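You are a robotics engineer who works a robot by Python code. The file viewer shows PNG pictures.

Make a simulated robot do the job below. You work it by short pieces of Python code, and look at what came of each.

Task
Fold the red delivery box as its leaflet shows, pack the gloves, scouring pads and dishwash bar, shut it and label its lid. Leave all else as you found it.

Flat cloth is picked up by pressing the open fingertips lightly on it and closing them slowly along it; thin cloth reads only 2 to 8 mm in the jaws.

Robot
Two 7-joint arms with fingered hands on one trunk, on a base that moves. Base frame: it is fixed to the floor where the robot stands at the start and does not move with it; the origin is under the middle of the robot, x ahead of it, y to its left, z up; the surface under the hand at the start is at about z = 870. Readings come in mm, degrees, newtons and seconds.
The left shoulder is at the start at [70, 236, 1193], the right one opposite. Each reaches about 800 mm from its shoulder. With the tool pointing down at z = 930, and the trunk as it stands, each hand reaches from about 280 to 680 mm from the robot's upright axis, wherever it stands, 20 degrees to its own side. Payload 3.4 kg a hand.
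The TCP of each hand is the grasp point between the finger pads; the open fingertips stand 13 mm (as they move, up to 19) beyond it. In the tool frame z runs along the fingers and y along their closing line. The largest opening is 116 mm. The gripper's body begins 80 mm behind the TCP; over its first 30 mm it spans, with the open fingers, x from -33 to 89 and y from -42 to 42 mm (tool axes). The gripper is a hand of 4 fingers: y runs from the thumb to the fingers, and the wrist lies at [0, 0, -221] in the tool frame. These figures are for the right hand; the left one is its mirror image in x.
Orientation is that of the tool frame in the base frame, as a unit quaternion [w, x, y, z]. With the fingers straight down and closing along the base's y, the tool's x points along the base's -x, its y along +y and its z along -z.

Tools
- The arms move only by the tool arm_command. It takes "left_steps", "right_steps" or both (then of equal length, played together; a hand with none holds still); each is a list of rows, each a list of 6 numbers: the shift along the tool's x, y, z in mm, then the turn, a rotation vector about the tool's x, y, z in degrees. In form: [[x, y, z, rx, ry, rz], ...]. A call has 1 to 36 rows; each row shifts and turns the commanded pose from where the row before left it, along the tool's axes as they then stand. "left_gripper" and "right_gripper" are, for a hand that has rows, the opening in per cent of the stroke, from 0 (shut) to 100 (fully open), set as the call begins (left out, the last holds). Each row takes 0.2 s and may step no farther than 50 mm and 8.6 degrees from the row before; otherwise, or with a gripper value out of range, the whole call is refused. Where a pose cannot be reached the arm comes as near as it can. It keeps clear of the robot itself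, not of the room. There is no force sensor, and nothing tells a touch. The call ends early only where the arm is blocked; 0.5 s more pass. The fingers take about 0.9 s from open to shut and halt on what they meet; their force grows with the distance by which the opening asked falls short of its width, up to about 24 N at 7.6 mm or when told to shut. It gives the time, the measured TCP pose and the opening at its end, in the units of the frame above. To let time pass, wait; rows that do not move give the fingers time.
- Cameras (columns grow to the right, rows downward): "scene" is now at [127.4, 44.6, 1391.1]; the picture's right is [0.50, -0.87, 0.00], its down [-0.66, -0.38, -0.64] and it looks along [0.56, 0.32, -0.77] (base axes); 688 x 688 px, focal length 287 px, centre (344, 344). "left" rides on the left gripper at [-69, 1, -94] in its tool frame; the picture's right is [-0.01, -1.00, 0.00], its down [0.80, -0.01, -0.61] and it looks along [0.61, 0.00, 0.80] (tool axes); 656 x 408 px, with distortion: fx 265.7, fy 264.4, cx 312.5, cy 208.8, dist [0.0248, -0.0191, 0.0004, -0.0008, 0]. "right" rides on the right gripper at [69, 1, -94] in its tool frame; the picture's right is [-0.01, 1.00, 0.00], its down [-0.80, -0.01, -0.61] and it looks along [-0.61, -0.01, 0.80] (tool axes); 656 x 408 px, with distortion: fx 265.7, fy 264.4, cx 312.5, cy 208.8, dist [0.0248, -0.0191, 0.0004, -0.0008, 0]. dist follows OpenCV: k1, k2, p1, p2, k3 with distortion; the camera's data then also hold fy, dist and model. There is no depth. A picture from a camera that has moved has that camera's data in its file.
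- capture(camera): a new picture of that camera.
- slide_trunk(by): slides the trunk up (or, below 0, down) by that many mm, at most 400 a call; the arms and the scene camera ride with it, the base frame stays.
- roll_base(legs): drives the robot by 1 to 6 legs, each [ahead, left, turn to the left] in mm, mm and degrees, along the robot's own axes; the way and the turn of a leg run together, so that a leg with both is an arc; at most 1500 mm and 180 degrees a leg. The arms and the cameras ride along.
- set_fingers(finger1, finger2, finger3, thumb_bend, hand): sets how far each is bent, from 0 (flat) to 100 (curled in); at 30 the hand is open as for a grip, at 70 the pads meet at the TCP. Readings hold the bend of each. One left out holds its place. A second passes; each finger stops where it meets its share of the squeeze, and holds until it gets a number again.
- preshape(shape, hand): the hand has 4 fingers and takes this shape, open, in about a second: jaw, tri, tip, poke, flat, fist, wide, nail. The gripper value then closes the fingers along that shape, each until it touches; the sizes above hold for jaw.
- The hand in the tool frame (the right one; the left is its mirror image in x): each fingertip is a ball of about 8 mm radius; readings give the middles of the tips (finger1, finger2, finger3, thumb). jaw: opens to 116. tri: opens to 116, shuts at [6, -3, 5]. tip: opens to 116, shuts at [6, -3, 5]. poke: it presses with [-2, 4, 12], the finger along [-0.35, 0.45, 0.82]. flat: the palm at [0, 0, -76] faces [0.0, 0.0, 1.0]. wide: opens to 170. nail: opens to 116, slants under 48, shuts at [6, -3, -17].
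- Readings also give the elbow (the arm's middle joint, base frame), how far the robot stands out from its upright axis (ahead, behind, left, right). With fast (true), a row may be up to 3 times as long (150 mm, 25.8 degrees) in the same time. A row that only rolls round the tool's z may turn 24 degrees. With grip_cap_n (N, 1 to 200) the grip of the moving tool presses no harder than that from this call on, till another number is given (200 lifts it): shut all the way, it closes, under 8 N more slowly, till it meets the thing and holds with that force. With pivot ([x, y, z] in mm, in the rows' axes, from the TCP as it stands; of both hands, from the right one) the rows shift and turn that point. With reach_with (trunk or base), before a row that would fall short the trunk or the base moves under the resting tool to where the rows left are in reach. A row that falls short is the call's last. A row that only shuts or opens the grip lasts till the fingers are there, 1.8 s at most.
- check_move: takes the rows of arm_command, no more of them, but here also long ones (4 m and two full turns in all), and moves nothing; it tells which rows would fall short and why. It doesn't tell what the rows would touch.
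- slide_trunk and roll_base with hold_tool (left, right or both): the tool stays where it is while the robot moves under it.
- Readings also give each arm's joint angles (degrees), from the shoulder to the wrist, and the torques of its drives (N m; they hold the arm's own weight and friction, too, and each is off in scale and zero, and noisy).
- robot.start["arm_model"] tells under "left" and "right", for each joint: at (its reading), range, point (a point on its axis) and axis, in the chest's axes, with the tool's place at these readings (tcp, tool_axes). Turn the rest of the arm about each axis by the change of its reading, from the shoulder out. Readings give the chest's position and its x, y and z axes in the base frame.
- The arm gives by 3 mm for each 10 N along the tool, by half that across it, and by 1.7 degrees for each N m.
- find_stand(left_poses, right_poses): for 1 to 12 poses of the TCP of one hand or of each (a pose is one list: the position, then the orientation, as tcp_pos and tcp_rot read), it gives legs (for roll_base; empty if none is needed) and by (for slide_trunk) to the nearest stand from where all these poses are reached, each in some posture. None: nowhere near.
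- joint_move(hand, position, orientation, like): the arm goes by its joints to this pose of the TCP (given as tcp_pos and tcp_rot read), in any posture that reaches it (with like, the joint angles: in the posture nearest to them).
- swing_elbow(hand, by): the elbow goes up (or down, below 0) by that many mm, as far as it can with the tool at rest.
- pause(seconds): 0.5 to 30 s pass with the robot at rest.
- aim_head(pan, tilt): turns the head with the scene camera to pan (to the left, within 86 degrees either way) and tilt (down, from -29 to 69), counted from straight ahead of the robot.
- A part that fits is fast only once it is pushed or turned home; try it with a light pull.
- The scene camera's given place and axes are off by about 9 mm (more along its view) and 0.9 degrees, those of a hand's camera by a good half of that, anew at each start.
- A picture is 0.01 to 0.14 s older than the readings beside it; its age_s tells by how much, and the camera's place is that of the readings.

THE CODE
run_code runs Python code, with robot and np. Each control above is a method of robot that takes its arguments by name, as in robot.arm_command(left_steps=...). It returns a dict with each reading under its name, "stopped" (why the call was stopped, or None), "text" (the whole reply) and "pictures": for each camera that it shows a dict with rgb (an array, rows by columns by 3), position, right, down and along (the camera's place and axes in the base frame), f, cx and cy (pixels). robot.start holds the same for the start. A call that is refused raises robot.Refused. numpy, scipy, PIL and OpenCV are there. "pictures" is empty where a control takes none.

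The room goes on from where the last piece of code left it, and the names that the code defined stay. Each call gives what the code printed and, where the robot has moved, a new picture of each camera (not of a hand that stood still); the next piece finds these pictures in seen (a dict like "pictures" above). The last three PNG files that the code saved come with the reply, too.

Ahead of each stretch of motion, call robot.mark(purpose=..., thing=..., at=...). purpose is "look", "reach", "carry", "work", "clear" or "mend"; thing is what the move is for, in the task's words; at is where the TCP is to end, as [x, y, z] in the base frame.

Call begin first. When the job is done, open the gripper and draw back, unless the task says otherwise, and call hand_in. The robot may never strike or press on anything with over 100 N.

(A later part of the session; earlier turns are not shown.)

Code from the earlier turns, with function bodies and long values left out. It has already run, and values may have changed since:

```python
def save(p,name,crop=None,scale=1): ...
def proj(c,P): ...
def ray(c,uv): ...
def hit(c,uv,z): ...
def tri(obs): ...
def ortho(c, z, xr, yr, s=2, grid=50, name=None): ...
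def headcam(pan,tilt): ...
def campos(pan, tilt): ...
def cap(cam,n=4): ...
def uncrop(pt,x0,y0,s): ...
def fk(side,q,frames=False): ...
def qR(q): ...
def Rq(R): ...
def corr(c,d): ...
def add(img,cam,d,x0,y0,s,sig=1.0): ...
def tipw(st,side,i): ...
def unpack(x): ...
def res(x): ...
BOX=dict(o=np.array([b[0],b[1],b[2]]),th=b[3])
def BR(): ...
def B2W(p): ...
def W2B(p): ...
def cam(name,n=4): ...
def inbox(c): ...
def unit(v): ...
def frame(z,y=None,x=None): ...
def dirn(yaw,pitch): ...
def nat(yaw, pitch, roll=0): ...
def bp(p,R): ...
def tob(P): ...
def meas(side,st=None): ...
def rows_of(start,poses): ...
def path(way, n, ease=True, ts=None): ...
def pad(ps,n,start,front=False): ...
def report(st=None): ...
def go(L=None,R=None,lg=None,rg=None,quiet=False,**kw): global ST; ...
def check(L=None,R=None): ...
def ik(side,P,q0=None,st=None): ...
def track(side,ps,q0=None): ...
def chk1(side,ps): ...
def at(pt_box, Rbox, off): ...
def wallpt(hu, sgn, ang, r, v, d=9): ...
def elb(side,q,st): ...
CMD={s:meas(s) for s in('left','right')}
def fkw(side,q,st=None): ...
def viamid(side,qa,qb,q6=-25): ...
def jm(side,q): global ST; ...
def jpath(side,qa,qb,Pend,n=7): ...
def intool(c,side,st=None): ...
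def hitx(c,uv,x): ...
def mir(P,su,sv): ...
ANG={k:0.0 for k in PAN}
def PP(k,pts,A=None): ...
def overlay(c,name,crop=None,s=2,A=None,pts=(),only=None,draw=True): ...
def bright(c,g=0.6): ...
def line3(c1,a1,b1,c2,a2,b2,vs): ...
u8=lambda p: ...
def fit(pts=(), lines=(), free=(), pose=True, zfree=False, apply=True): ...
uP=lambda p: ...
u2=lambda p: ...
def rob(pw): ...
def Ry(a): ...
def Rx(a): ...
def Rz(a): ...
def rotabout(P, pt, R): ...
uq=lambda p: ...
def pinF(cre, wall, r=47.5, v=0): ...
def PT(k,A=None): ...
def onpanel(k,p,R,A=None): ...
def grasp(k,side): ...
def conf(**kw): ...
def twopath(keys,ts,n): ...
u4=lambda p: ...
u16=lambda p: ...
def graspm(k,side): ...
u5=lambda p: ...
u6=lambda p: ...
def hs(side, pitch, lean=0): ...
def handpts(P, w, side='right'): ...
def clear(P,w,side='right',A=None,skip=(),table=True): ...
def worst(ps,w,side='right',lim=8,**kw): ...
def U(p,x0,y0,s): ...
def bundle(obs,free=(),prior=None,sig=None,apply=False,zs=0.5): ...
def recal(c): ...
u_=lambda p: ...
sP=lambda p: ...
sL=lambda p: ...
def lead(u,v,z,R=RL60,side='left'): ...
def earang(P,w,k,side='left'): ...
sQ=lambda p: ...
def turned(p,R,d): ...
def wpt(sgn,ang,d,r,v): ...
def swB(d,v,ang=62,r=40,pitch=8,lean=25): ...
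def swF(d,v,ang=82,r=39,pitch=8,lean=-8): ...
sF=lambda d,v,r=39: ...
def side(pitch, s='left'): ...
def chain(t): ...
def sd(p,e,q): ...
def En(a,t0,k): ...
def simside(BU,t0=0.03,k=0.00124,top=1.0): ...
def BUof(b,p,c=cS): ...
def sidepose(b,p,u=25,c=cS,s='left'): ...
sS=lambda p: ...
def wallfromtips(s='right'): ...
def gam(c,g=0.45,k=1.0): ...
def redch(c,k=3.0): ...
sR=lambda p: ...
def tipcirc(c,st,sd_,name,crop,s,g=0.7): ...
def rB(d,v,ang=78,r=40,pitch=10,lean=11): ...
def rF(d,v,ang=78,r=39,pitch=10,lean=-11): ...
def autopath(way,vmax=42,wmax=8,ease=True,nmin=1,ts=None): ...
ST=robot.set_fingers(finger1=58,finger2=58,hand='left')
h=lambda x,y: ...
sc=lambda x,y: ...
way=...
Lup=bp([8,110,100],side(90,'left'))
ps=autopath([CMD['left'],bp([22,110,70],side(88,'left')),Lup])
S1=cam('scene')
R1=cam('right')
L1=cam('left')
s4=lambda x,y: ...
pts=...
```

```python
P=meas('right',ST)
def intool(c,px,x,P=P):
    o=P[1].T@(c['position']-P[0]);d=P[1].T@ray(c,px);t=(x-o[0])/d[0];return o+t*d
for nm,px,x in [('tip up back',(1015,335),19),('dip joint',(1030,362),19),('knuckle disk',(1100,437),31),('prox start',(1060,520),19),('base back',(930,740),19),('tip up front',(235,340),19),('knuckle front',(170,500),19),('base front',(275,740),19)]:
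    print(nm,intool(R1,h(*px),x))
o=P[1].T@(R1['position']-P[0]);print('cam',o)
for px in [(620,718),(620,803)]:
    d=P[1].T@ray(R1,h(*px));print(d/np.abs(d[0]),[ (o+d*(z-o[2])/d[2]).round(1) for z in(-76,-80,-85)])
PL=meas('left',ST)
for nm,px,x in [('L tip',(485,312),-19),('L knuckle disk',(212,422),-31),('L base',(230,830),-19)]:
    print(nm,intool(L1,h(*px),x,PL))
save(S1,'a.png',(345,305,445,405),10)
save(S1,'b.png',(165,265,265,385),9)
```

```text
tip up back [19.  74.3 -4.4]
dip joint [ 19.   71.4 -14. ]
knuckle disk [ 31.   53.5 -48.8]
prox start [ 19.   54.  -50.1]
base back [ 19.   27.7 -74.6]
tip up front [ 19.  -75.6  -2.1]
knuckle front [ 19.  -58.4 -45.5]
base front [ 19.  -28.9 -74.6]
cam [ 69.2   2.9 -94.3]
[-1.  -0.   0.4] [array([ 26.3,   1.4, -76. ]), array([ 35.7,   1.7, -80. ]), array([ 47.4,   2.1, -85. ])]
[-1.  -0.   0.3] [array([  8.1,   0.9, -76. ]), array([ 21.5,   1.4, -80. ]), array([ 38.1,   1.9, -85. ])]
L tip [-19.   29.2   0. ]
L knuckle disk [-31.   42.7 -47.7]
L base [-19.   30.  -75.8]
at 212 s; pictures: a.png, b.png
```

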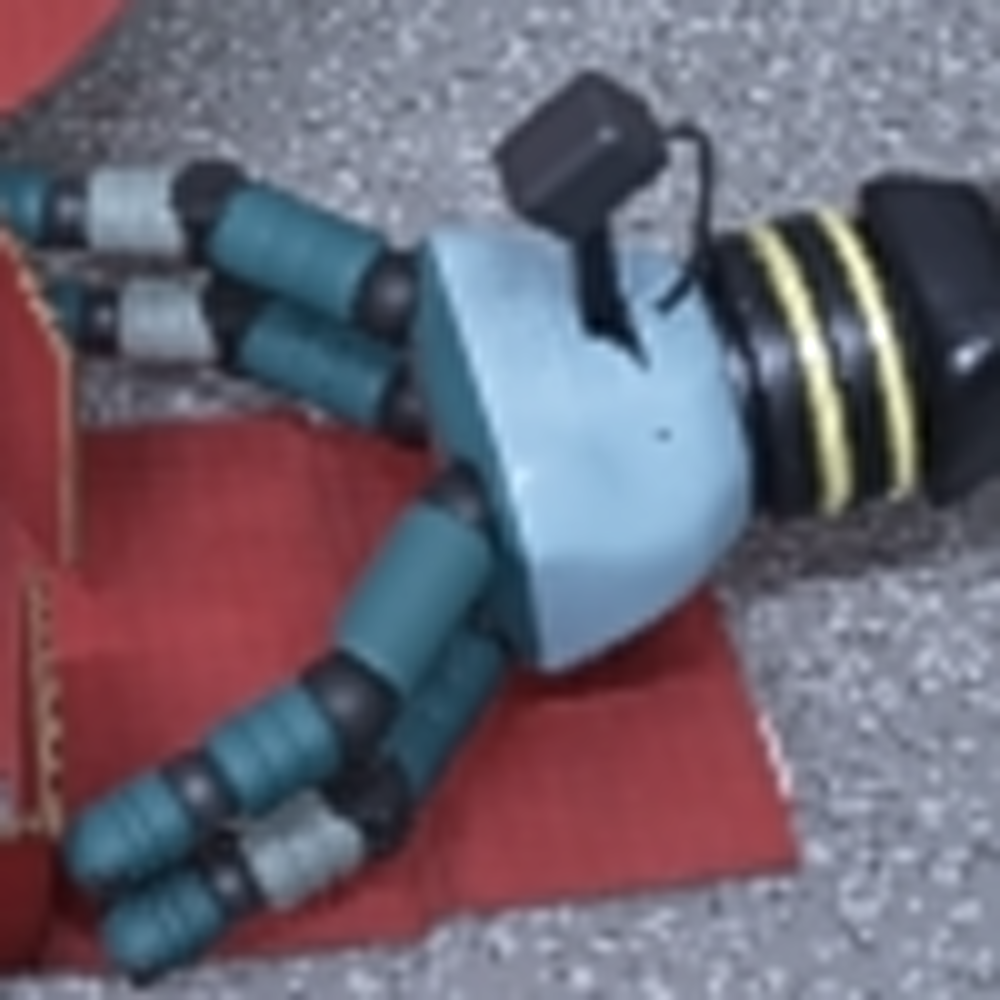

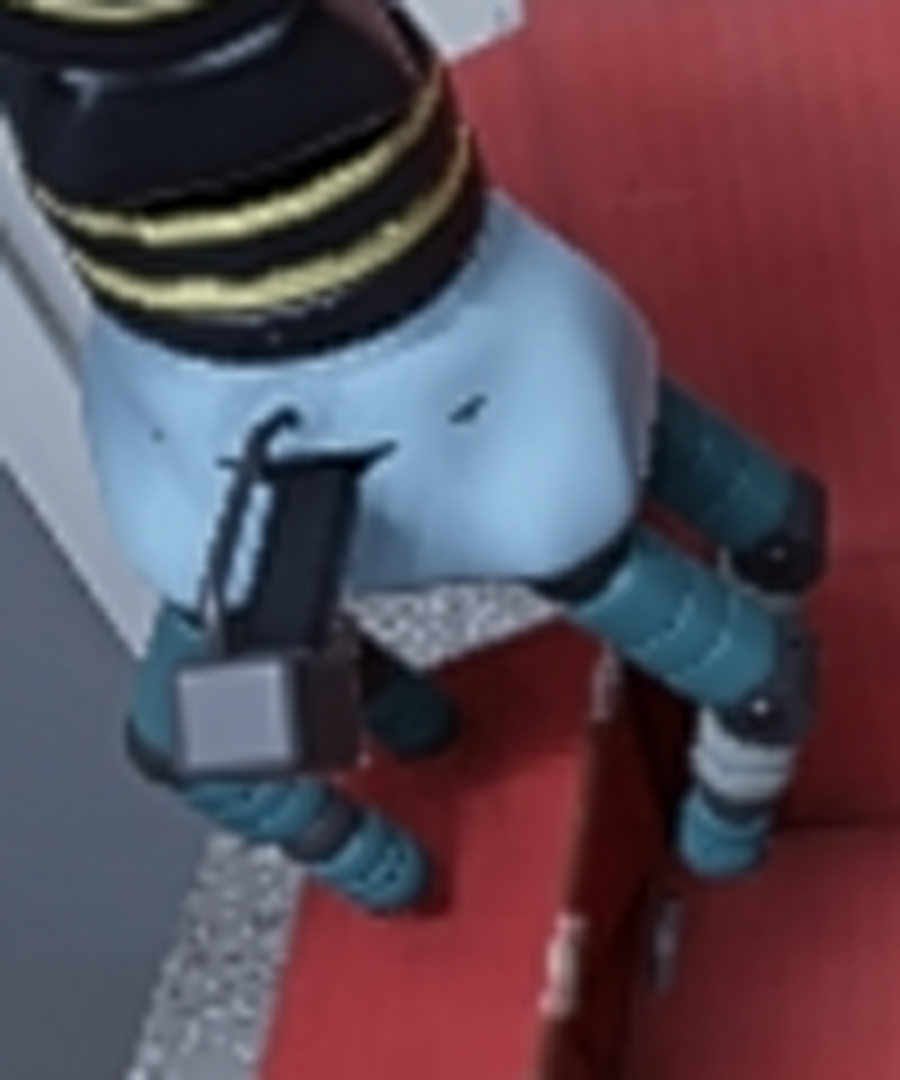

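```python
robot.mark(purpose='mend',thing='left side wall that sprang open',at=B2W([20,142,69]).tolist())
sp=lambda b,p,g,u=20,s='left':sidepose(b,p,u,g/2+8,s)
wayL=[CMD['left'],sp((152,104),75,62,14),sp((180,82),61,62,18),sp((172,44),50,62)]
psL=autopath(wayL)
RE=bp([5,-94,29],hs('right',10))
psR=[CMD['right']]*3+autopath([CMD['right'],RE],vmax=12,wmax=3)
print(len(psL),len(psR),chk1('left',psL),chk1('right',psR))
worst(psL,62,'left',6)
print(track('left',psL)[-1],track('right',psR)[-1])
def leanpose(v,z,phi,u=20,p=90,s='left'): return bp([u,v,z],Ry(-phi)@side(p,s))
print(track('left',[leanpose(110,32,38)]))
```

```text
7 7 every row is in reach every row is in reach
0 [  9.  97. 107.] {}
1 [ 12. 105. 116.] {}
2 [ 14. 118. 119.] {}
3 [ 17. 140. 113.] {}
4 [ 18. 148. 101.] {}
5 [ 20. 147.  84.] {}
6 [ 20. 145.  73.] {'inL': -2}
[ 60.4  79.5 -68.2 105.7 119.8 -65.4 -67.9   0. ] [ 24.   20.5 -30.8  81.6 107.3 -72.5   6.7   0. ]
[[ 50.2  66.9 -71.7 137.9  28.9 -79.9 -10.5   0. ]]
at 212 s; pictures: scene
```

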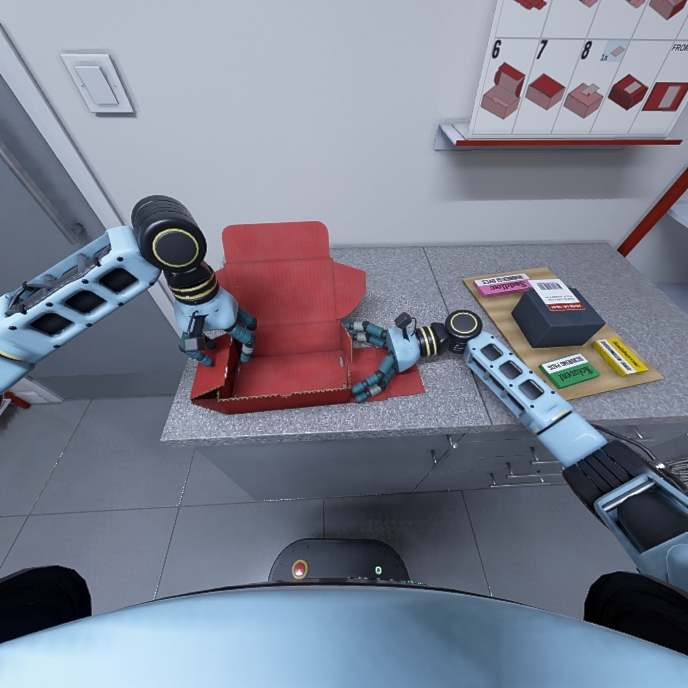

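```python
psL=autopath(wayL,vmax=24,wmax=7)
go(L=psL,R=psR,lg=36.5,rg=100,quiet=True)
S2=cam('scene');R2=cam('right');L2=cam('left')
report()
overlay(S2,'a.png',(170,290,440,420),5)
overlay(R2,'b.png',None,2)
overlay(L2,'c.png',None,2)
```

```text
t 215.1 stopped None
left tcp(box) [ 19.1 145.4  71.3] err(box) [-0.9  0.1 -1.6] rot err [-0.1  0.1 -0.1] w 62.1 wide [49.0, 49.0, 49.0, 48.0]
   tips tool [[-18.9, 39.1, 5.2], [19.8, 38.9, 5.3], [19.0, -38.6, 5.4], [-19.5, -39.3, 3.7]]
   tips box [[0.2, 112.2, 92.5], [38.9, 112.2, 92.3], [38.1, 171.5, 42.3], [-0.4, 173.2, 43.2]]
   q [41.5, 77.5, -46.7, 106.7, 115.5, -68.6, -65.3] tau [7.5, 5.61, 6.09, 0.73, 0.48, 0.16, 0.06]
right tcp(box) [  3.4 -93.4  28.6] err(box) [-1.6  0.6 -0.4] rot err [0.  0.1 0. ] w 169.7 wide [0.0, 0.0, 0.0, 0.0]
   tips tool [[19.1, 95.1, -13.4], [-19.6, 93.4, -13.7], [-19.2, -93.4, -12.0], [18.9, -94.5, -14.0]]
   tips box [[98.5, -103.2, 49.5], [96.7, -110.2, 11.4], [-90.1, -108.6, 12.0], [-91.1, -104.0, 49.9]]
   q [29.2, 27.8, -41.8, 82.3, 118.4, -65.7, 3.8] tau [10.57, 1.98, 4.85, 4.33, 0.86, -0.19, 0.06]
at 215 s; pictures: scene, right, left, a.png, b.png, c.png
```

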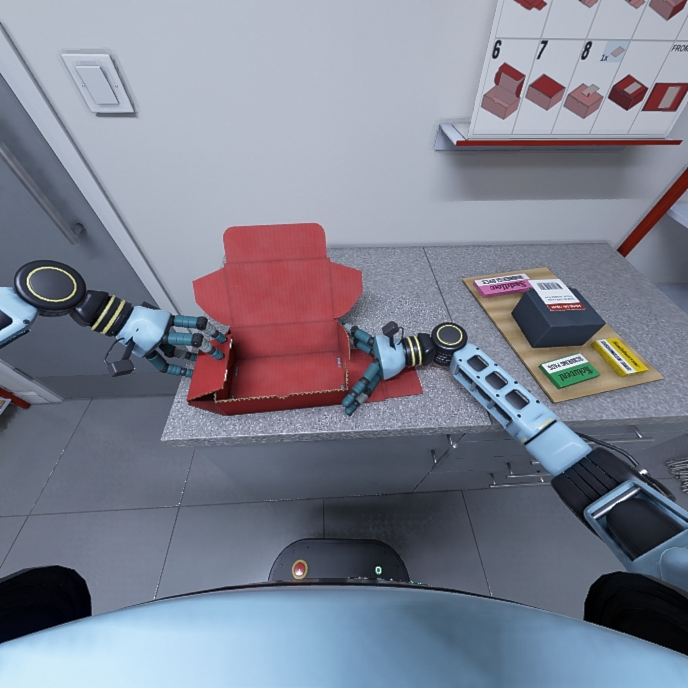

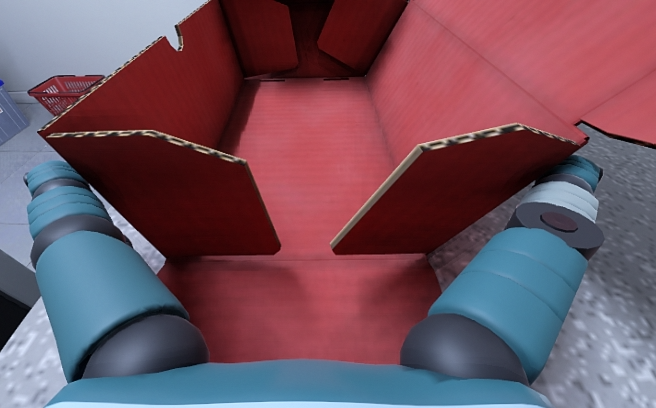

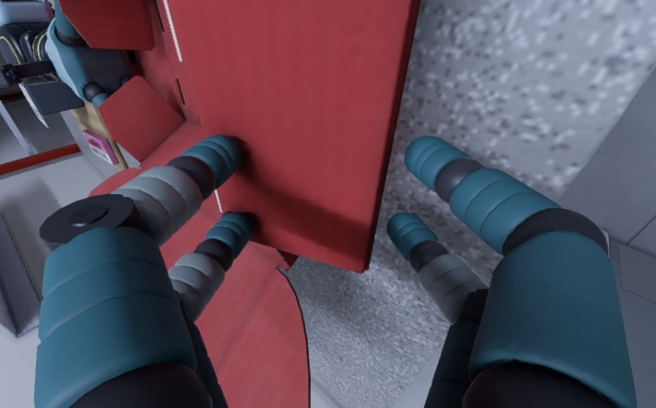

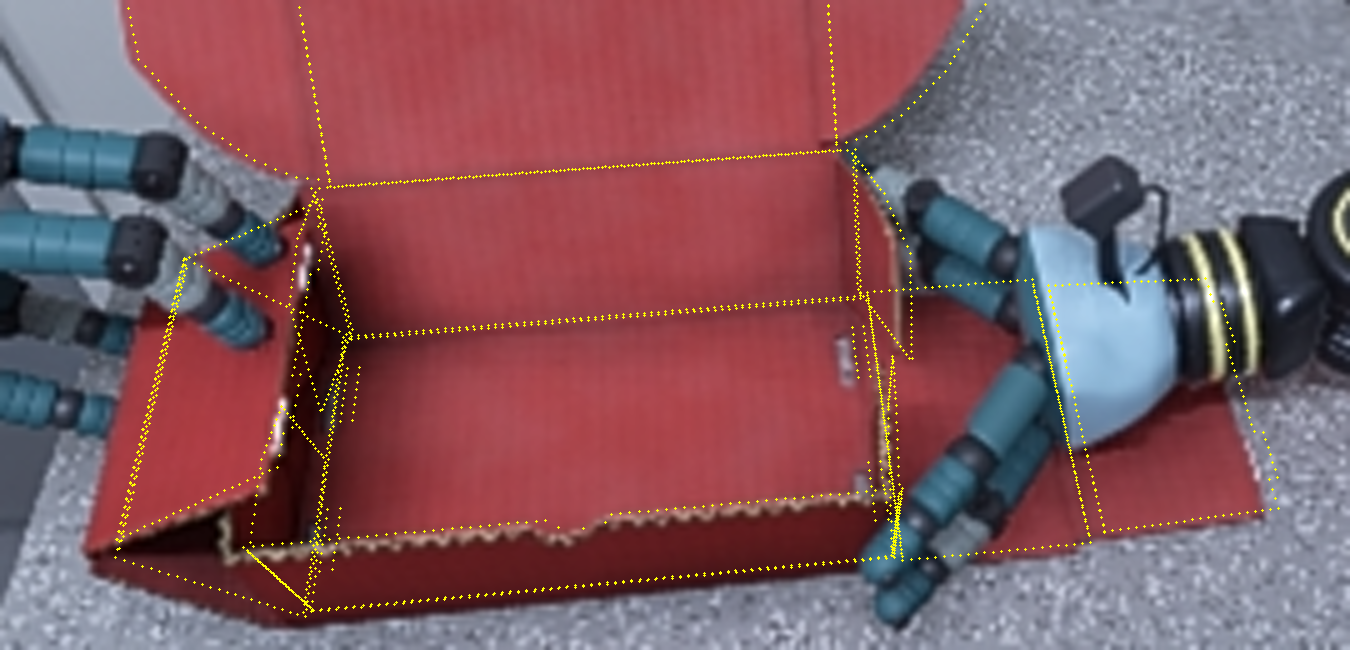

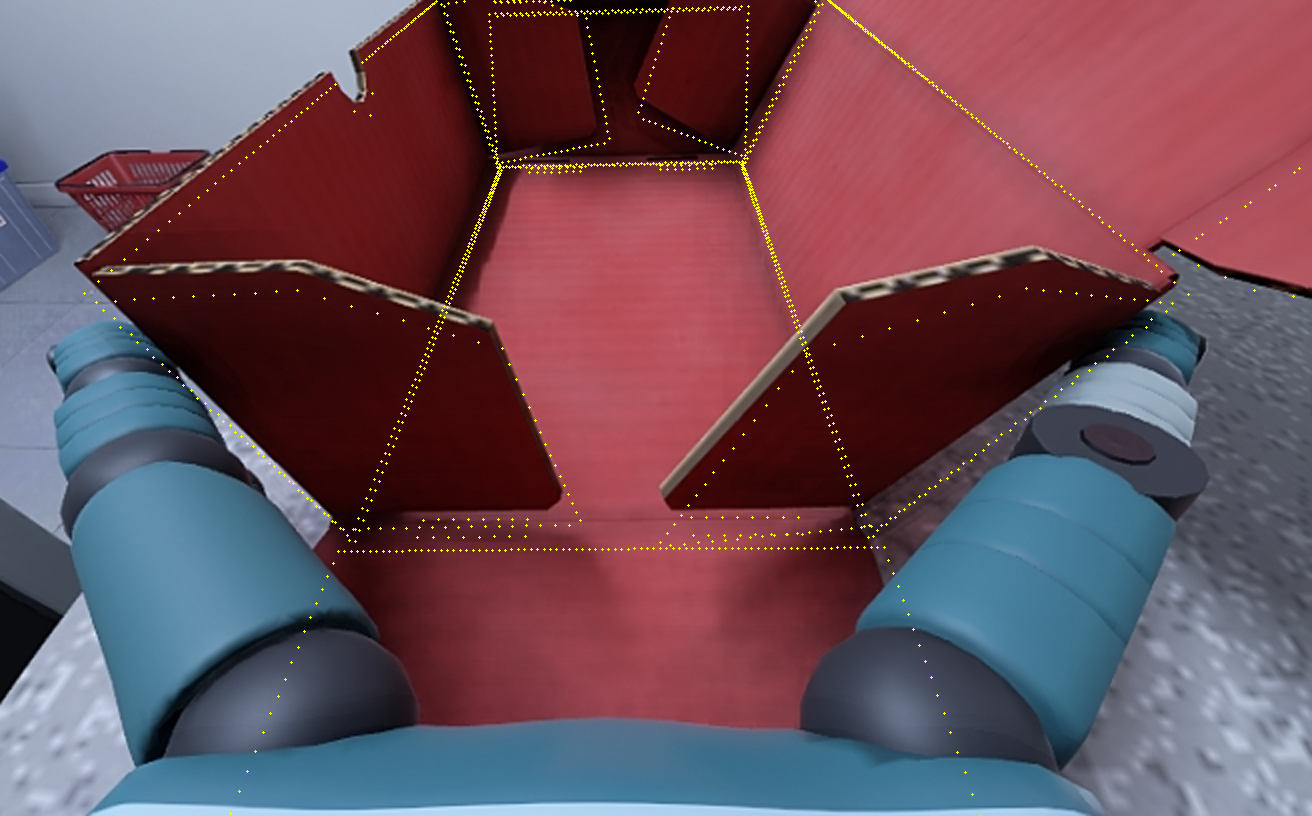

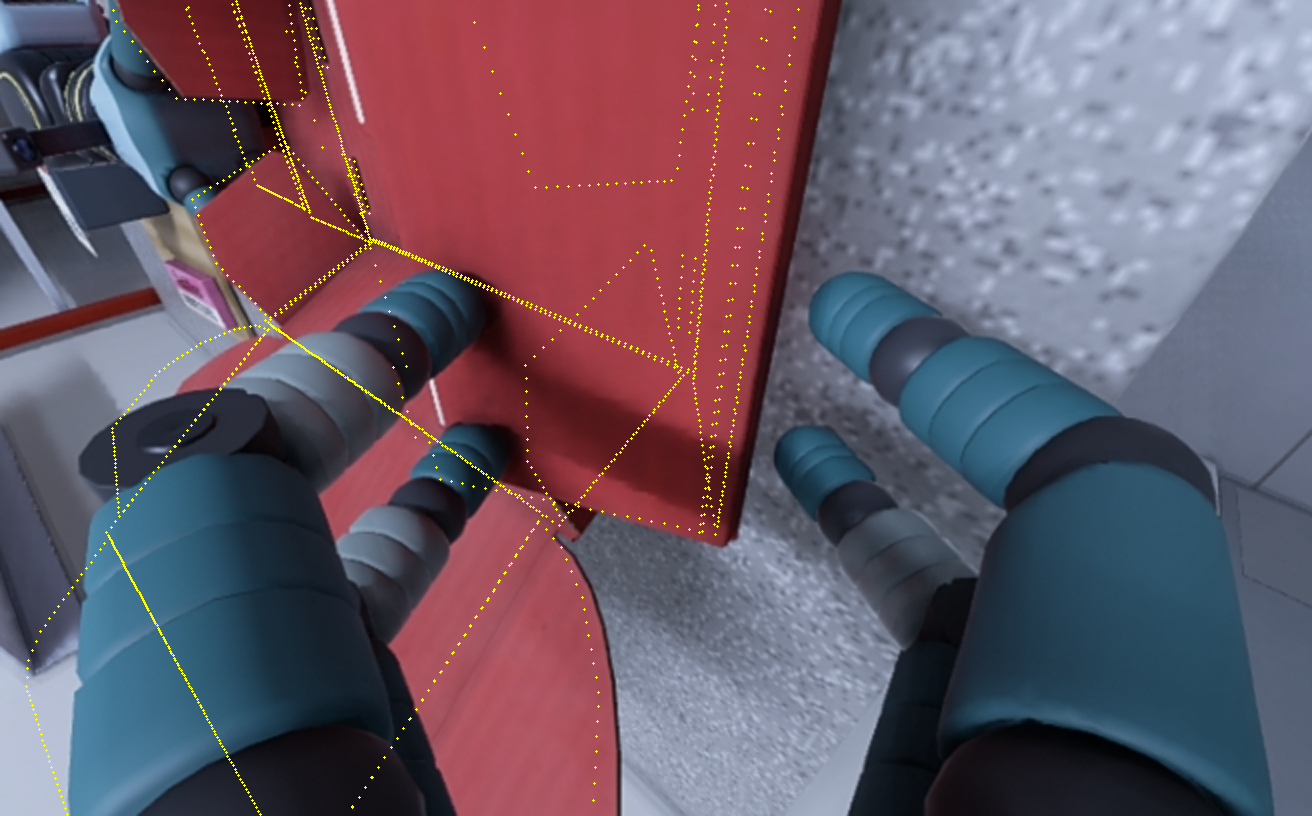

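```python
s5=lambda x,y:np.array([(x+0.5)/5-0.5+170,(y+0.5)/5-0.5+290])
pts=[(S2,'front',(-137.2,110,-1),s5(228,560)),(S2,'front',(-126,0,-1),s5(567,540)),(S2,'bottom',(33.8,-107.1,0),s5(846,360)),(S2,'inR',(-58,-264.4,0),s5(1265,517)),
(S2,'outL',(-65.3,187,-1),s5(90,565)),(S2,'inL',(-58,264.4,-1),s5(262,490)),(S2,'inL',(-33.5,266.3,-2),s5(279,428)),
(R2,'front',(-137.2,-110,-1),h(78,263)),(R2,'front',(-137.2,-11,-1),h(329,72)),(R2,'back',(137.2,-110,-1),h(1175,277)),(R2,'earFR',(-119.5,-170,-1),h(490,323)),(R2,'earFR',(-70,-170,-1),h(560,495)),(R2,'earBR',(119.5,-170,-1),h(840,293)),(R2,'earBR',(70,-170,-1),h(663,490)),(R2,'earBR',(133,-144,-1),h(1035,252)),(R2,'bottom',(33.8,107.1,0),h(672,157)),(R2,'bottom',(-33.8,107.1,0),h(548,162)),
(L2,'inL',(61,193.5,-2),h(724,545)),(L2,'back',(137.2,110,-1),h(578,540))]
fit(pts,lines=[(R2,'bottom',(0,-113.2),(10,-113.2),h(620,521)),(L2,'inL',(-61,193.5,-2),(61,193.5,-2),h(815,20))],free=['front','back','outL','stripL','inL','earFR','earBR'])
report()
```

```text
shift(box) [-3.9  7.7  0. ] turn 0.32 {'front': np.float64(81.4), 'back': np.float64(63.4), 'outL': np.float64(53.2), 'stripL': np.float64(35.7), 'inL': np.float64(70.6), 'earFR': np.float64(85.2), 'earBR': np.float64(75.0)}
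 res [-2.   0.7 -1.1  0.5 -0.6 -0.2 -0.7 -0.4  0.5  1.1  1.  -0.6  0.3 -1.5  6.7  2.1 -0.4  2.7 -3.3  2.9 -0.4 -0.   3.7  0.1 -0.7 -0.5 -1.7  0.3  2.1  0.9  2.   1.9  0.1
  0.9  1.   0.1  4.  -0.2  0.2 -0.3]
{'o': array([551.4, 457.6, 870.2]), 'th': np.float64(-6.7009009793915695)}
t 215.1 stopped None
left tcp(box) [ 23.7 137.6  71.3] err(box) [-0.9  0.1 -1.6] rot err [-0.1  0.1 -0.1] w 62.1 wide [49.0, 49.0, 49.0, 48.0]
   tips tool [[-18.9, 39.1, 5.2], [19.8, 38.9, 5.3], [19.0, -38.6, 5.4], [-19.5, -39.3, 3.7]]
   tips box [[4.6, 104.5, 92.5], [43.3, 104.3, 92.3], [42.9, 163.5, 42.3], [4.4, 165.4, 43.2]]
   q [41.5, 77.5, -46.7, 106.7, 115.5, -68.6, -65.3] tau [7.5, 5.61, 6.09, 0.73, 0.48, 0.16, 0.06]
right tcp(box) [   6.7 -101.1   28.6] err(box) [-1.6  0.6 -0.4] rot err [0.1 0.1 0. ] w 169.7 wide [0.0, 0.0, 0.0, 0.0]
   tips tool [[19.1, 95.1, -13.4], [-19.6, 93.4, -13.7], [-19.2, -93.4, -12.0], [18.9, -94.5, -14.0]]
   tips box [[101.8, -111.5, 49.5], [99.9, -118.4, 11.4], [-86.8, -115.8, 12.0], [-87.8, -111.2, 49.9]]
   q [29.2, 27.8, -41.8, 82.3, 118.4, -65.7, 3.8] tau [10.57, 1.98, 4.85, 4.33, 0.86, -0.19, 0.06]
at 215 s; pictures: none, as the robot has not moved
```

```python
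robot.mark(purpose='work',thing='left side wall',at=B2W([22,92,62]).tolist())
wayL=[CMD['left'],sp((140,42),52,62,23),sp((118,42),56,62,22)]
psL=autopath(wayL,vmax=11,wmax=4)
go(L=psL,quiet=True)
S3=cam('scene');R3=cam('right');L3=cam('left')
report()
overlay(S3,'a.png',(170,290,440,420),5,only=['bottom','front','back','inR'])
overlay(R3,'b.png',None,2,only=['bottom','front','back'])
save(L3,'c.png',None,2)
```

```text
t 217.2 stopped None
left tcp(box) [21.  90.1 67.6] err(box) [-1.   1.6 -0.4] rot err [0.1 0.1 0.1] w 63.0 wide [48.0, 48.0, 48.0, 48.0]
   tips tool [[-19.0, 39.5, 4.9], [19.5, 39.7, 5.0], [19.4, -40.9, 4.7], [-18.1, -39.7, 4.3]]
   tips box [[2.0, 54.5, 85.6], [40.5, 54.3, 85.5], [40.3, 121.4, 40.8], [2.8, 120.6, 41.9]]
   q [46.6, 69.2, -49.3, 111.6, 101.7, -71.4, -49.7] tau [7.67, 3.09, 5.41, 1.79, 0.6, 0.51, 0.01]
right tcp(box) [   9.  -101.9   29.6] err(box) [ 0.7 -0.1  0.6] rot err [0.1 0.  0.2] w 168.8 wide [0.0, 0.0, 0.0, 2.0]
   tips tool [[19.1, 95.1, -13.4], [-19.6, 93.4, -13.7], [-19.2, -93.4, -12.0], [18.2, -94.2, -13.2]]
   tips box [[104.1, -112.0, 50.7], [102.3, -119.0, 12.6], [-84.5, -116.7, 12.8], [-85.2, -111.5, 49.9]]
   q [29.2, 27.9, -41.8, 82.3, 118.5, -65.8, 3.7] tau [10.15, 0.67, 4.48, 4.73, 0.85, -0.08, 0.11]
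at 217 s; pictures: scene, right, left, a.png, b.png, c.png
```

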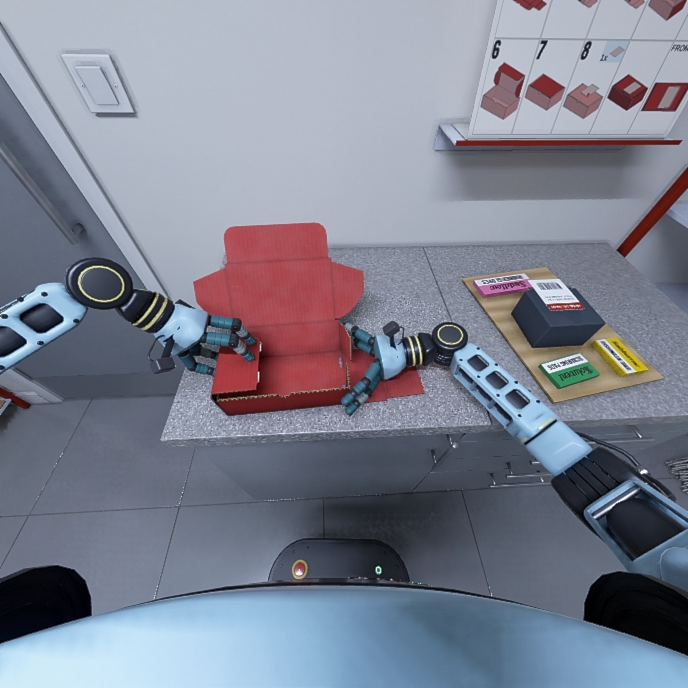

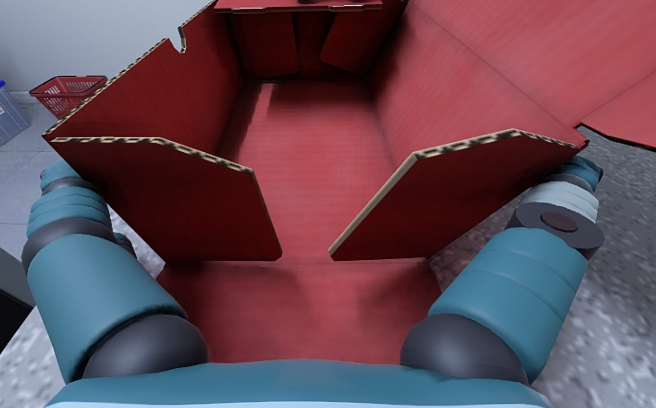

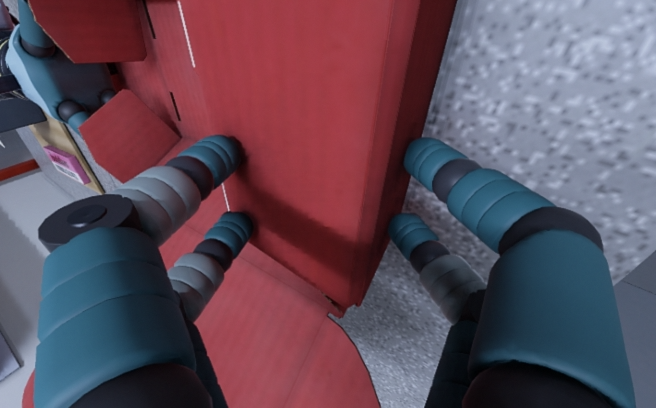

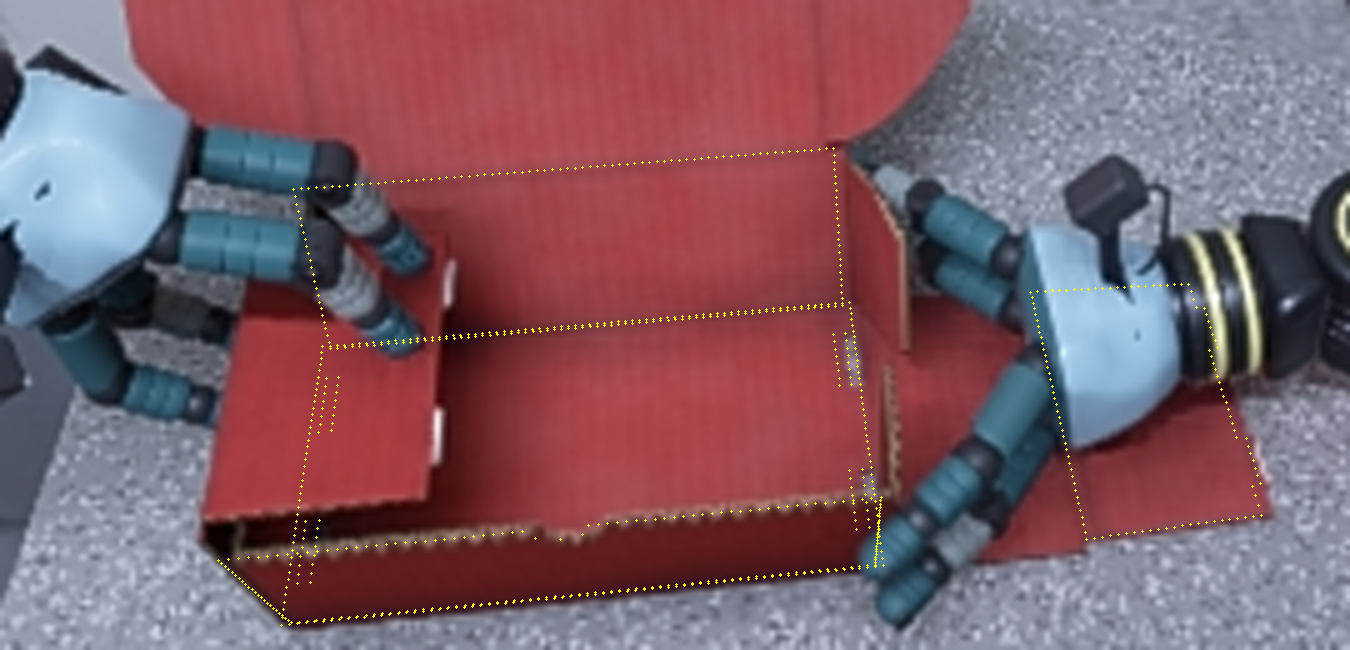

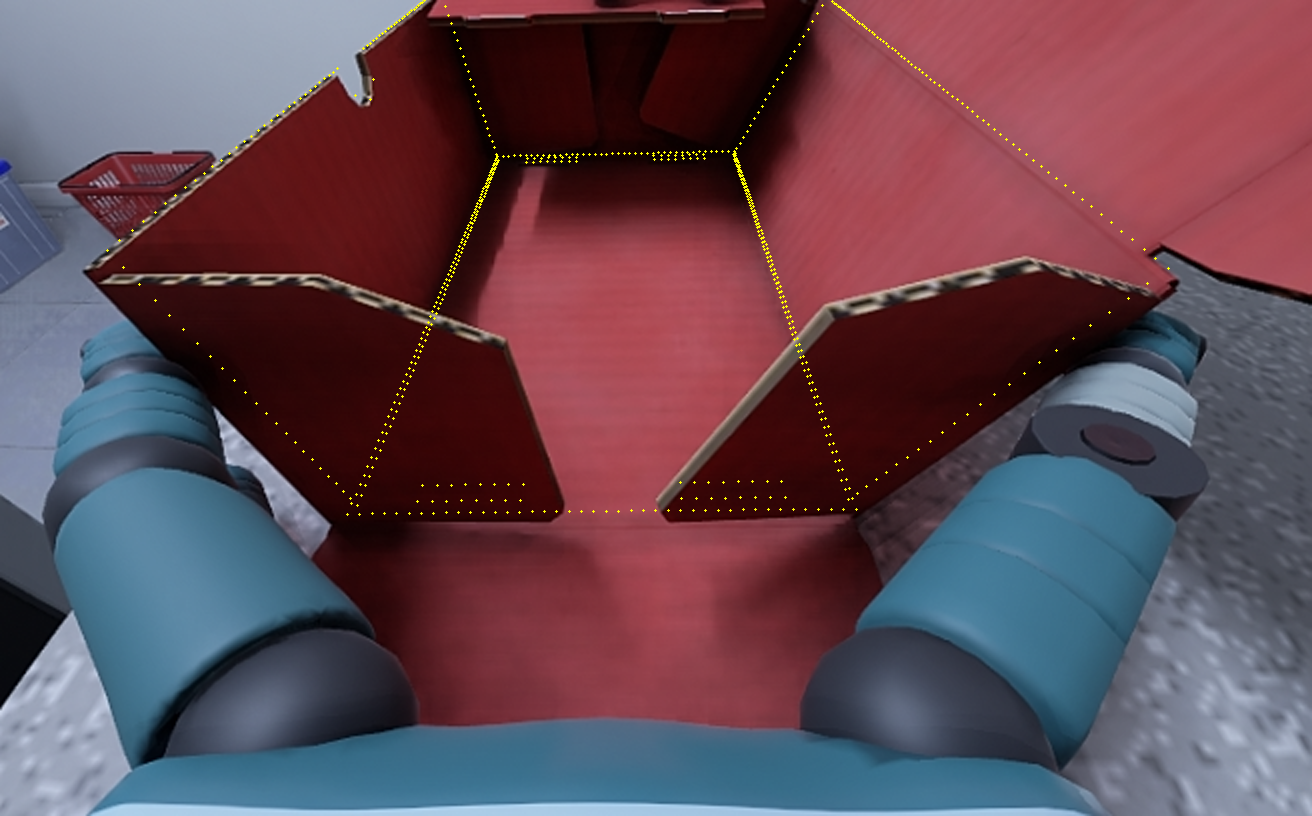

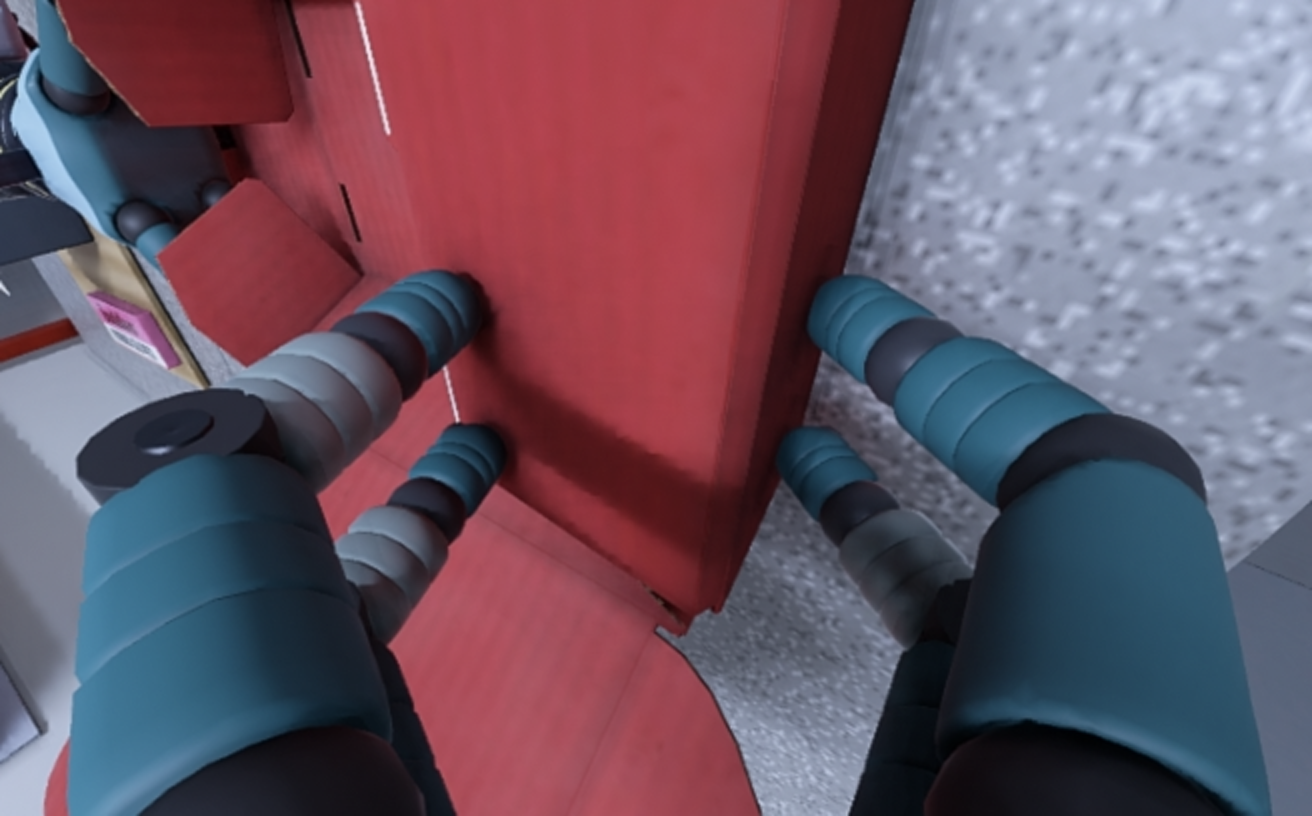

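```python
robot.mark(purpose='work',thing='front and back walls',at=B2W([1,-103,29]).tolist())
RC=bp([1,-103,29],hs('right',10))
go(R=autopath([CMD['right'],RC],vmax=3,nmin=3),rg=80,quiet=True,grip_cap_n=16)
S4=cam('scene');R4=cam('right');L4=cam('left')
report()
overlay(S4,'a.png',(170,290,440,420),5,only=['bottom','inR'])
overlay(R4,'b.png',None,2,only=['bottom'])
save(L4,'c.png',None,2)
```

```text
t 218.8 stopped None
left tcp(box) [21.1 89.8 67.2] err(box) [-0.9  1.3 -0.8] rot err [ 0.1 -0.  -0. ] w 61.2 wide [48.0, 49.0, 49.0, 48.0]
   tips tool [[-18.9, 39.4, 5.3], [18.2, 39.4, 4.6], [18.7, -38.7, 5.1], [-19.5, -38.6, 4.4]]
   tips box [[2.2, 54.1, 84.8], [39.3, 54.5, 85.4], [39.8, 119.0, 41.4], [1.6, 119.4, 42.0]]
   q [46.5, 69.2, -49.3, 111.6, 101.7, -71.2, -49.8] tau [7.96, 3.34, 6.07, 1.66, 0.71, 0.47, -0.02]
right tcp(box) [   0.3 -103.5   30.1] err(box) [-0.7 -0.5  1.1] rot err [ 0.   0.1 -0.3] w 148.5 wide [11.0, 20.0, 19.0, 31.0]
   tips tool [[19.1, 82.6, -6.2], [-19.2, 75.2, -1.4], [-19.0, -75.9, -3.2], [18.8, -80.9, -5.6]]
   tips box [[82.9, -106.7, 49.8], [75.4, -108.5, 11.2], [-75.7, -109.6, 12.1], [-80.6, -105.4, 49.8]]
   q [28.1, 28.8, -41.5, 84.2, 118.4, -65.2, 4.1] tau [9.3, 0.85, 4.16, 4.07, 0.58, -0.03, 0.04]
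at 219 s; pictures: scene, right, a.png, b.png, c.png
```

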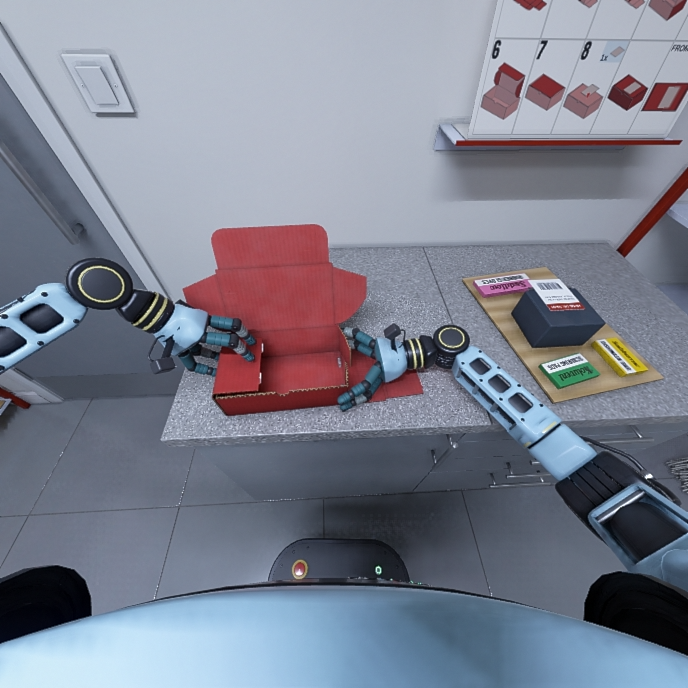

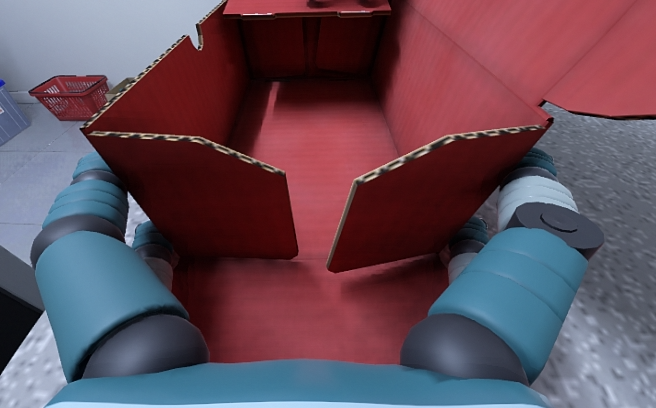

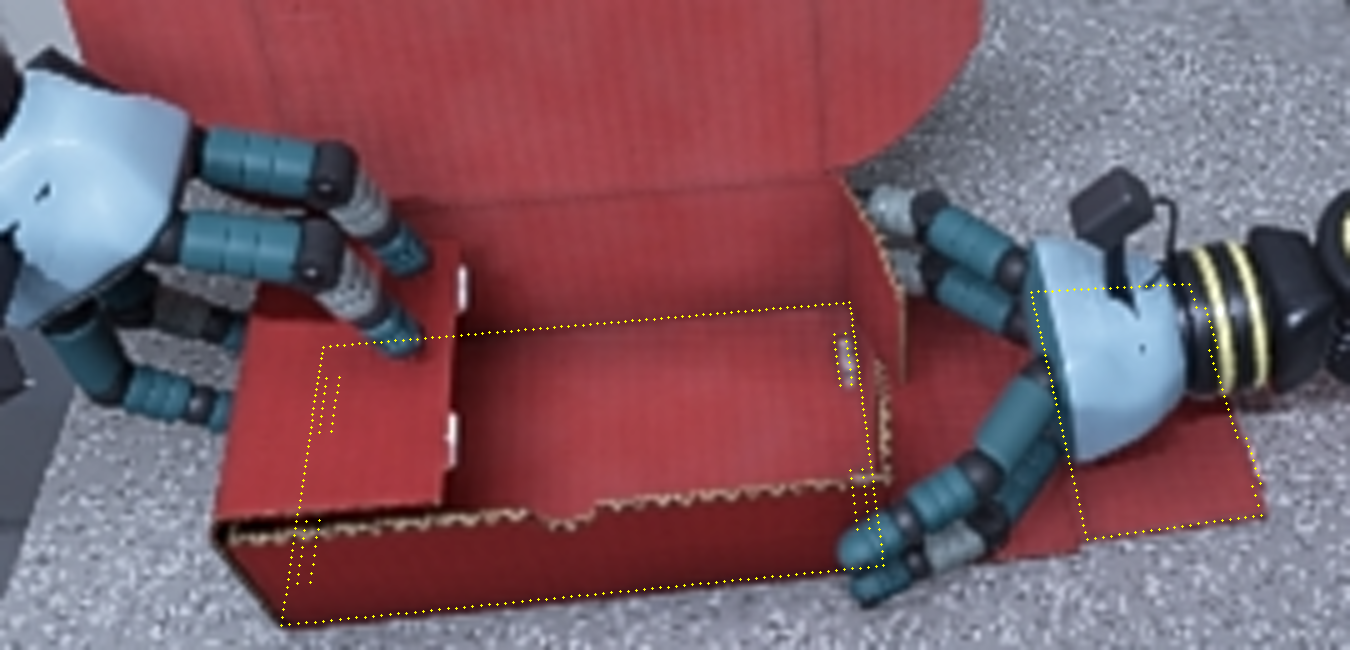

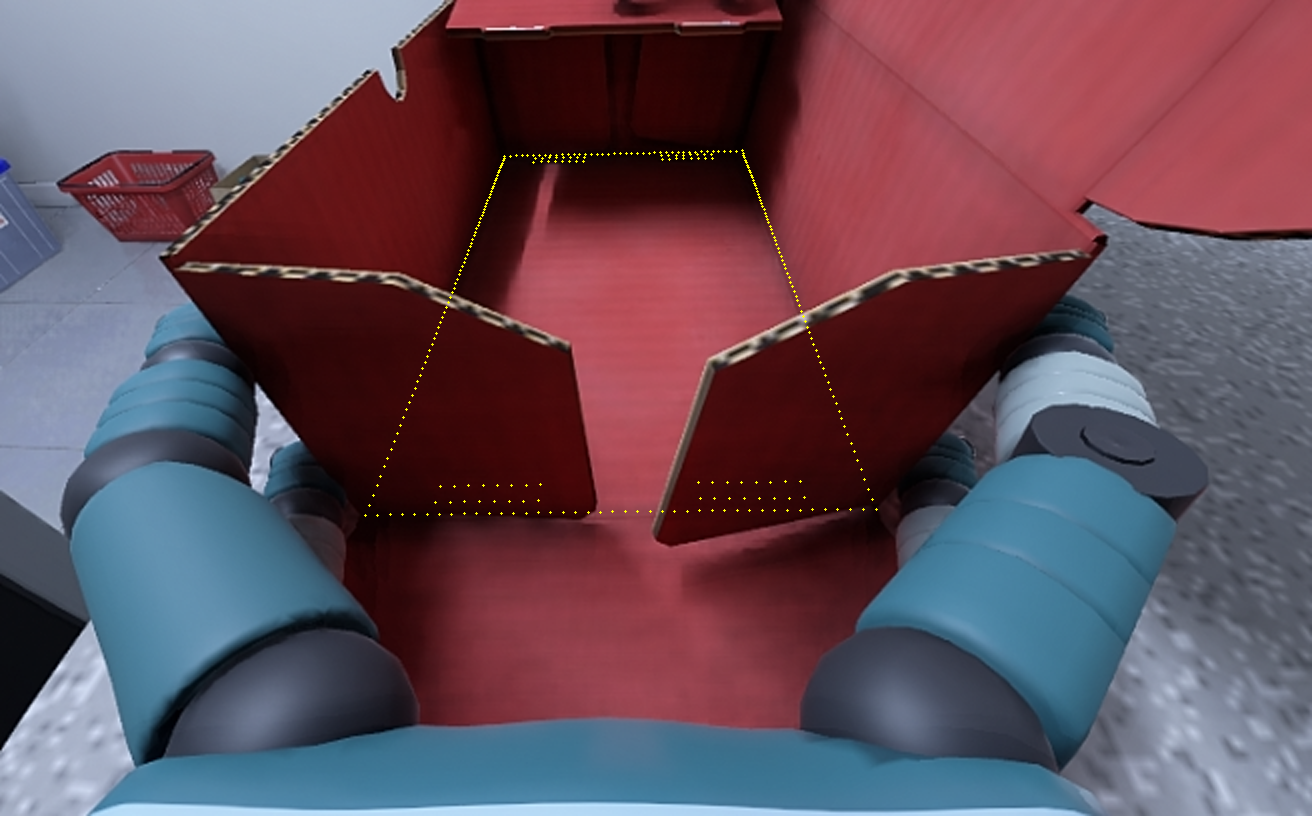

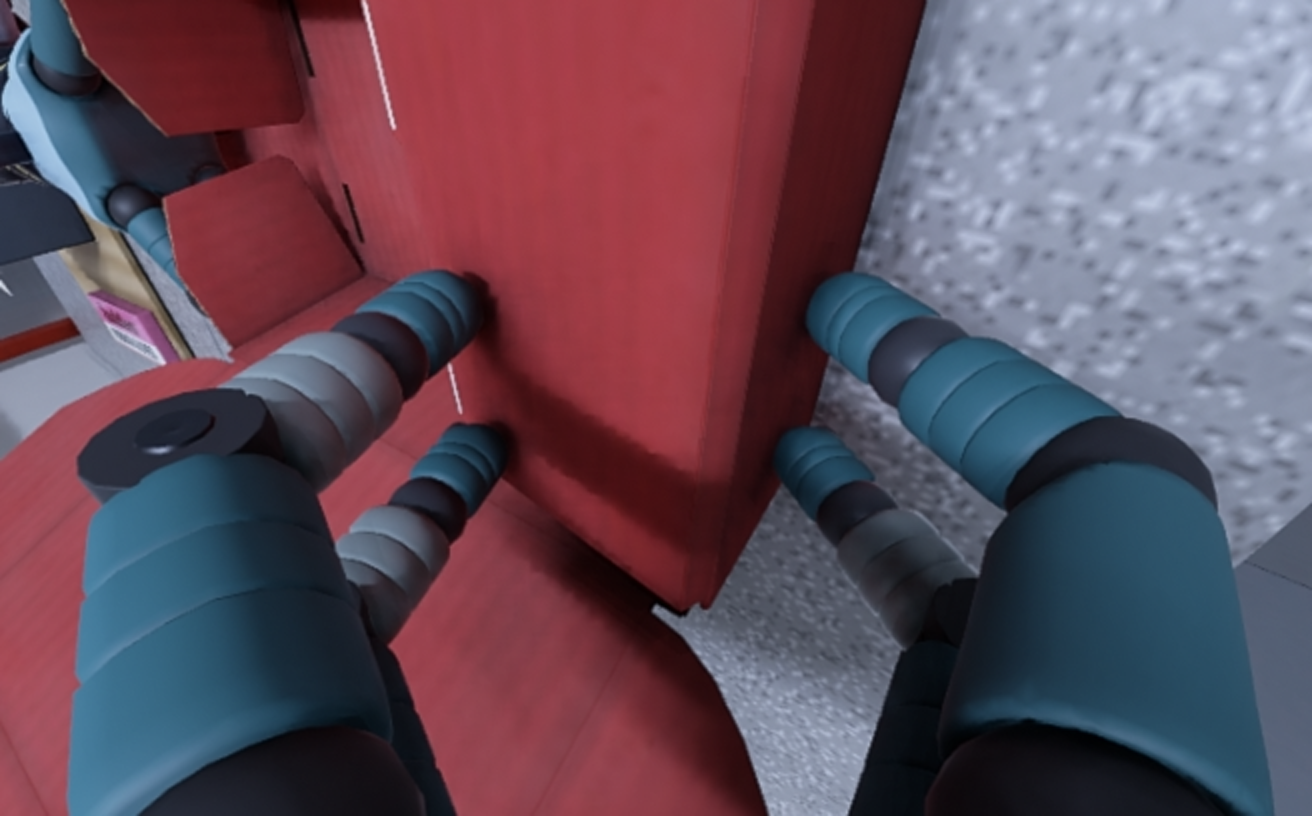

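```python
ANG.update(outL=90,stripL=50,inL=45,front=85,back=82)
pts=[(S4,'front',(-137.2,110,-1),s5(232,538)),(S4,'front',(-126,0,-1),s5(567,523)),(S4,'bottom',(33.8,-107.1,0),s5(846,360)),(S4,'inR',(-58,-264.4,0),s5(1265,517)),
(S4,'inL',(-58,264.4,-1),s5(441,503)),(S4,'inL',(-33.5,266.3,-2),s5(451,440)),(S4,'inL',(33.5,266.3,-2),s5(462,288)),(S4,'inL',(-61,193.5,-2),s5(222,515)),
(R4,'front',(-137.2,-110,-1),h(163,256)),(R4,'front',(-137.2,-11,-1),h(373,70)),(R4,'back',(137.2,-110,-1),h(1104,240)),(R4,'earFR',(-119.5,-170,-1),h(569,346)),(R4,'earFR',(-70,-170,-1),h(594,503)),(R4,'earBR',(119.5,-170,-1),h(710,362)),(R4,'earBR',(70,-170,-1),h(656,535)),(R4,'earBR',(133,-144,-1),h(897,274)),(R4,'inL',(-58,264.4,-1),h(446,31)),(R4,'inL',(58,264.4,-1),h(781,27)),
(L4,'inL',(61,193.5,-2),h(686,607)),(L4,'bottom',(33.8,-107.1,0),h(353,213))]
fit(pts,free=['front','back','outL','stripL','inL','earFR','earBR'])
report()
```

```text
shift(box) [-0.3 -2.7 -0. ] turn 0.17 {'front': np.float64(87.6), 'back': np.float64(81.3), 'outL': np.float64(90.3), 'stripL': np.float64(0.4), 'inL': np.float64(97.3), 'earFR': np.float64(85.8), 'earBR': np.float64(74.7)}
 res [-0.5  0.7  0.4  0.1  0.5 -0.3  0.5 -0.8 -0.2 -0.  -0.2 -0.  -0.1  0.2 -1.2  0.1  0.1 -0.4 -0.7 -1.2 -0.4  0.2  0.4 -0.9  2.8  2.3 -1.3 -0.1 -2.4  0.7  3.4 -0.5  1.5
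  1.   0.8 -1.4  0.  -1.1  0.8 -1.3]
{'o': array([550.8, 455. , 870.2]), 'th': np.float64(-6.535462602104968)}
t 218.8 stopped None
left tcp(box) [21.6 92.4 67.2] err(box) [-0.9  1.3 -0.8] rot err [ 0.1 -0.  -0. ] w 61.2 wide [48.0, 49.0, 49.0, 48.0]
   tips tool [[-18.9, 39.4, 5.3], [18.2, 39.4, 4.6], [18.7, -38.7, 5.1], [-19.5, -38.6, 4.4]]
   tips box [[2.6, 56.8, 84.8], [39.7, 57.0, 85.4], [40.4, 121.6, 41.4], [2.2, 122.0, 42.0]]
   q [46.5, 69.2, -49.3, 111.6, 101.7, -71.2, -49.8] tau [7.96, 3.34, 6.07, 1.66, 0.71, 0.47, -0.02]
right tcp(box) [   0.3 -100.8   30.1] err(box) [-0.7 -0.5  1.1] rot err [ 0.1  0.1 -0.3] w 148.5 wide [11.0, 20.0, 19.0, 31.0]
   tips tool [[19.1, 82.6, -6.2], [-19.2, 75.2, -1.4], [-19.0, -75.9, -3.2], [18.8, -80.9, -5.6]]
   tips box [[82.9, -104.3, 49.8], [75.4, -106.1, 11.2], [-75.7, -106.7, 12.1], [-80.6, -102.5, 49.8]]
   q [28.1, 28.8, -41.5, 84.2, 118.4, -65.2, 4.1] tau [9.3, 0.85, 4.16, 4.07, 0.58, -0.03, 0.04]
at 219 s; pictures: none, as the robot has not moved
```

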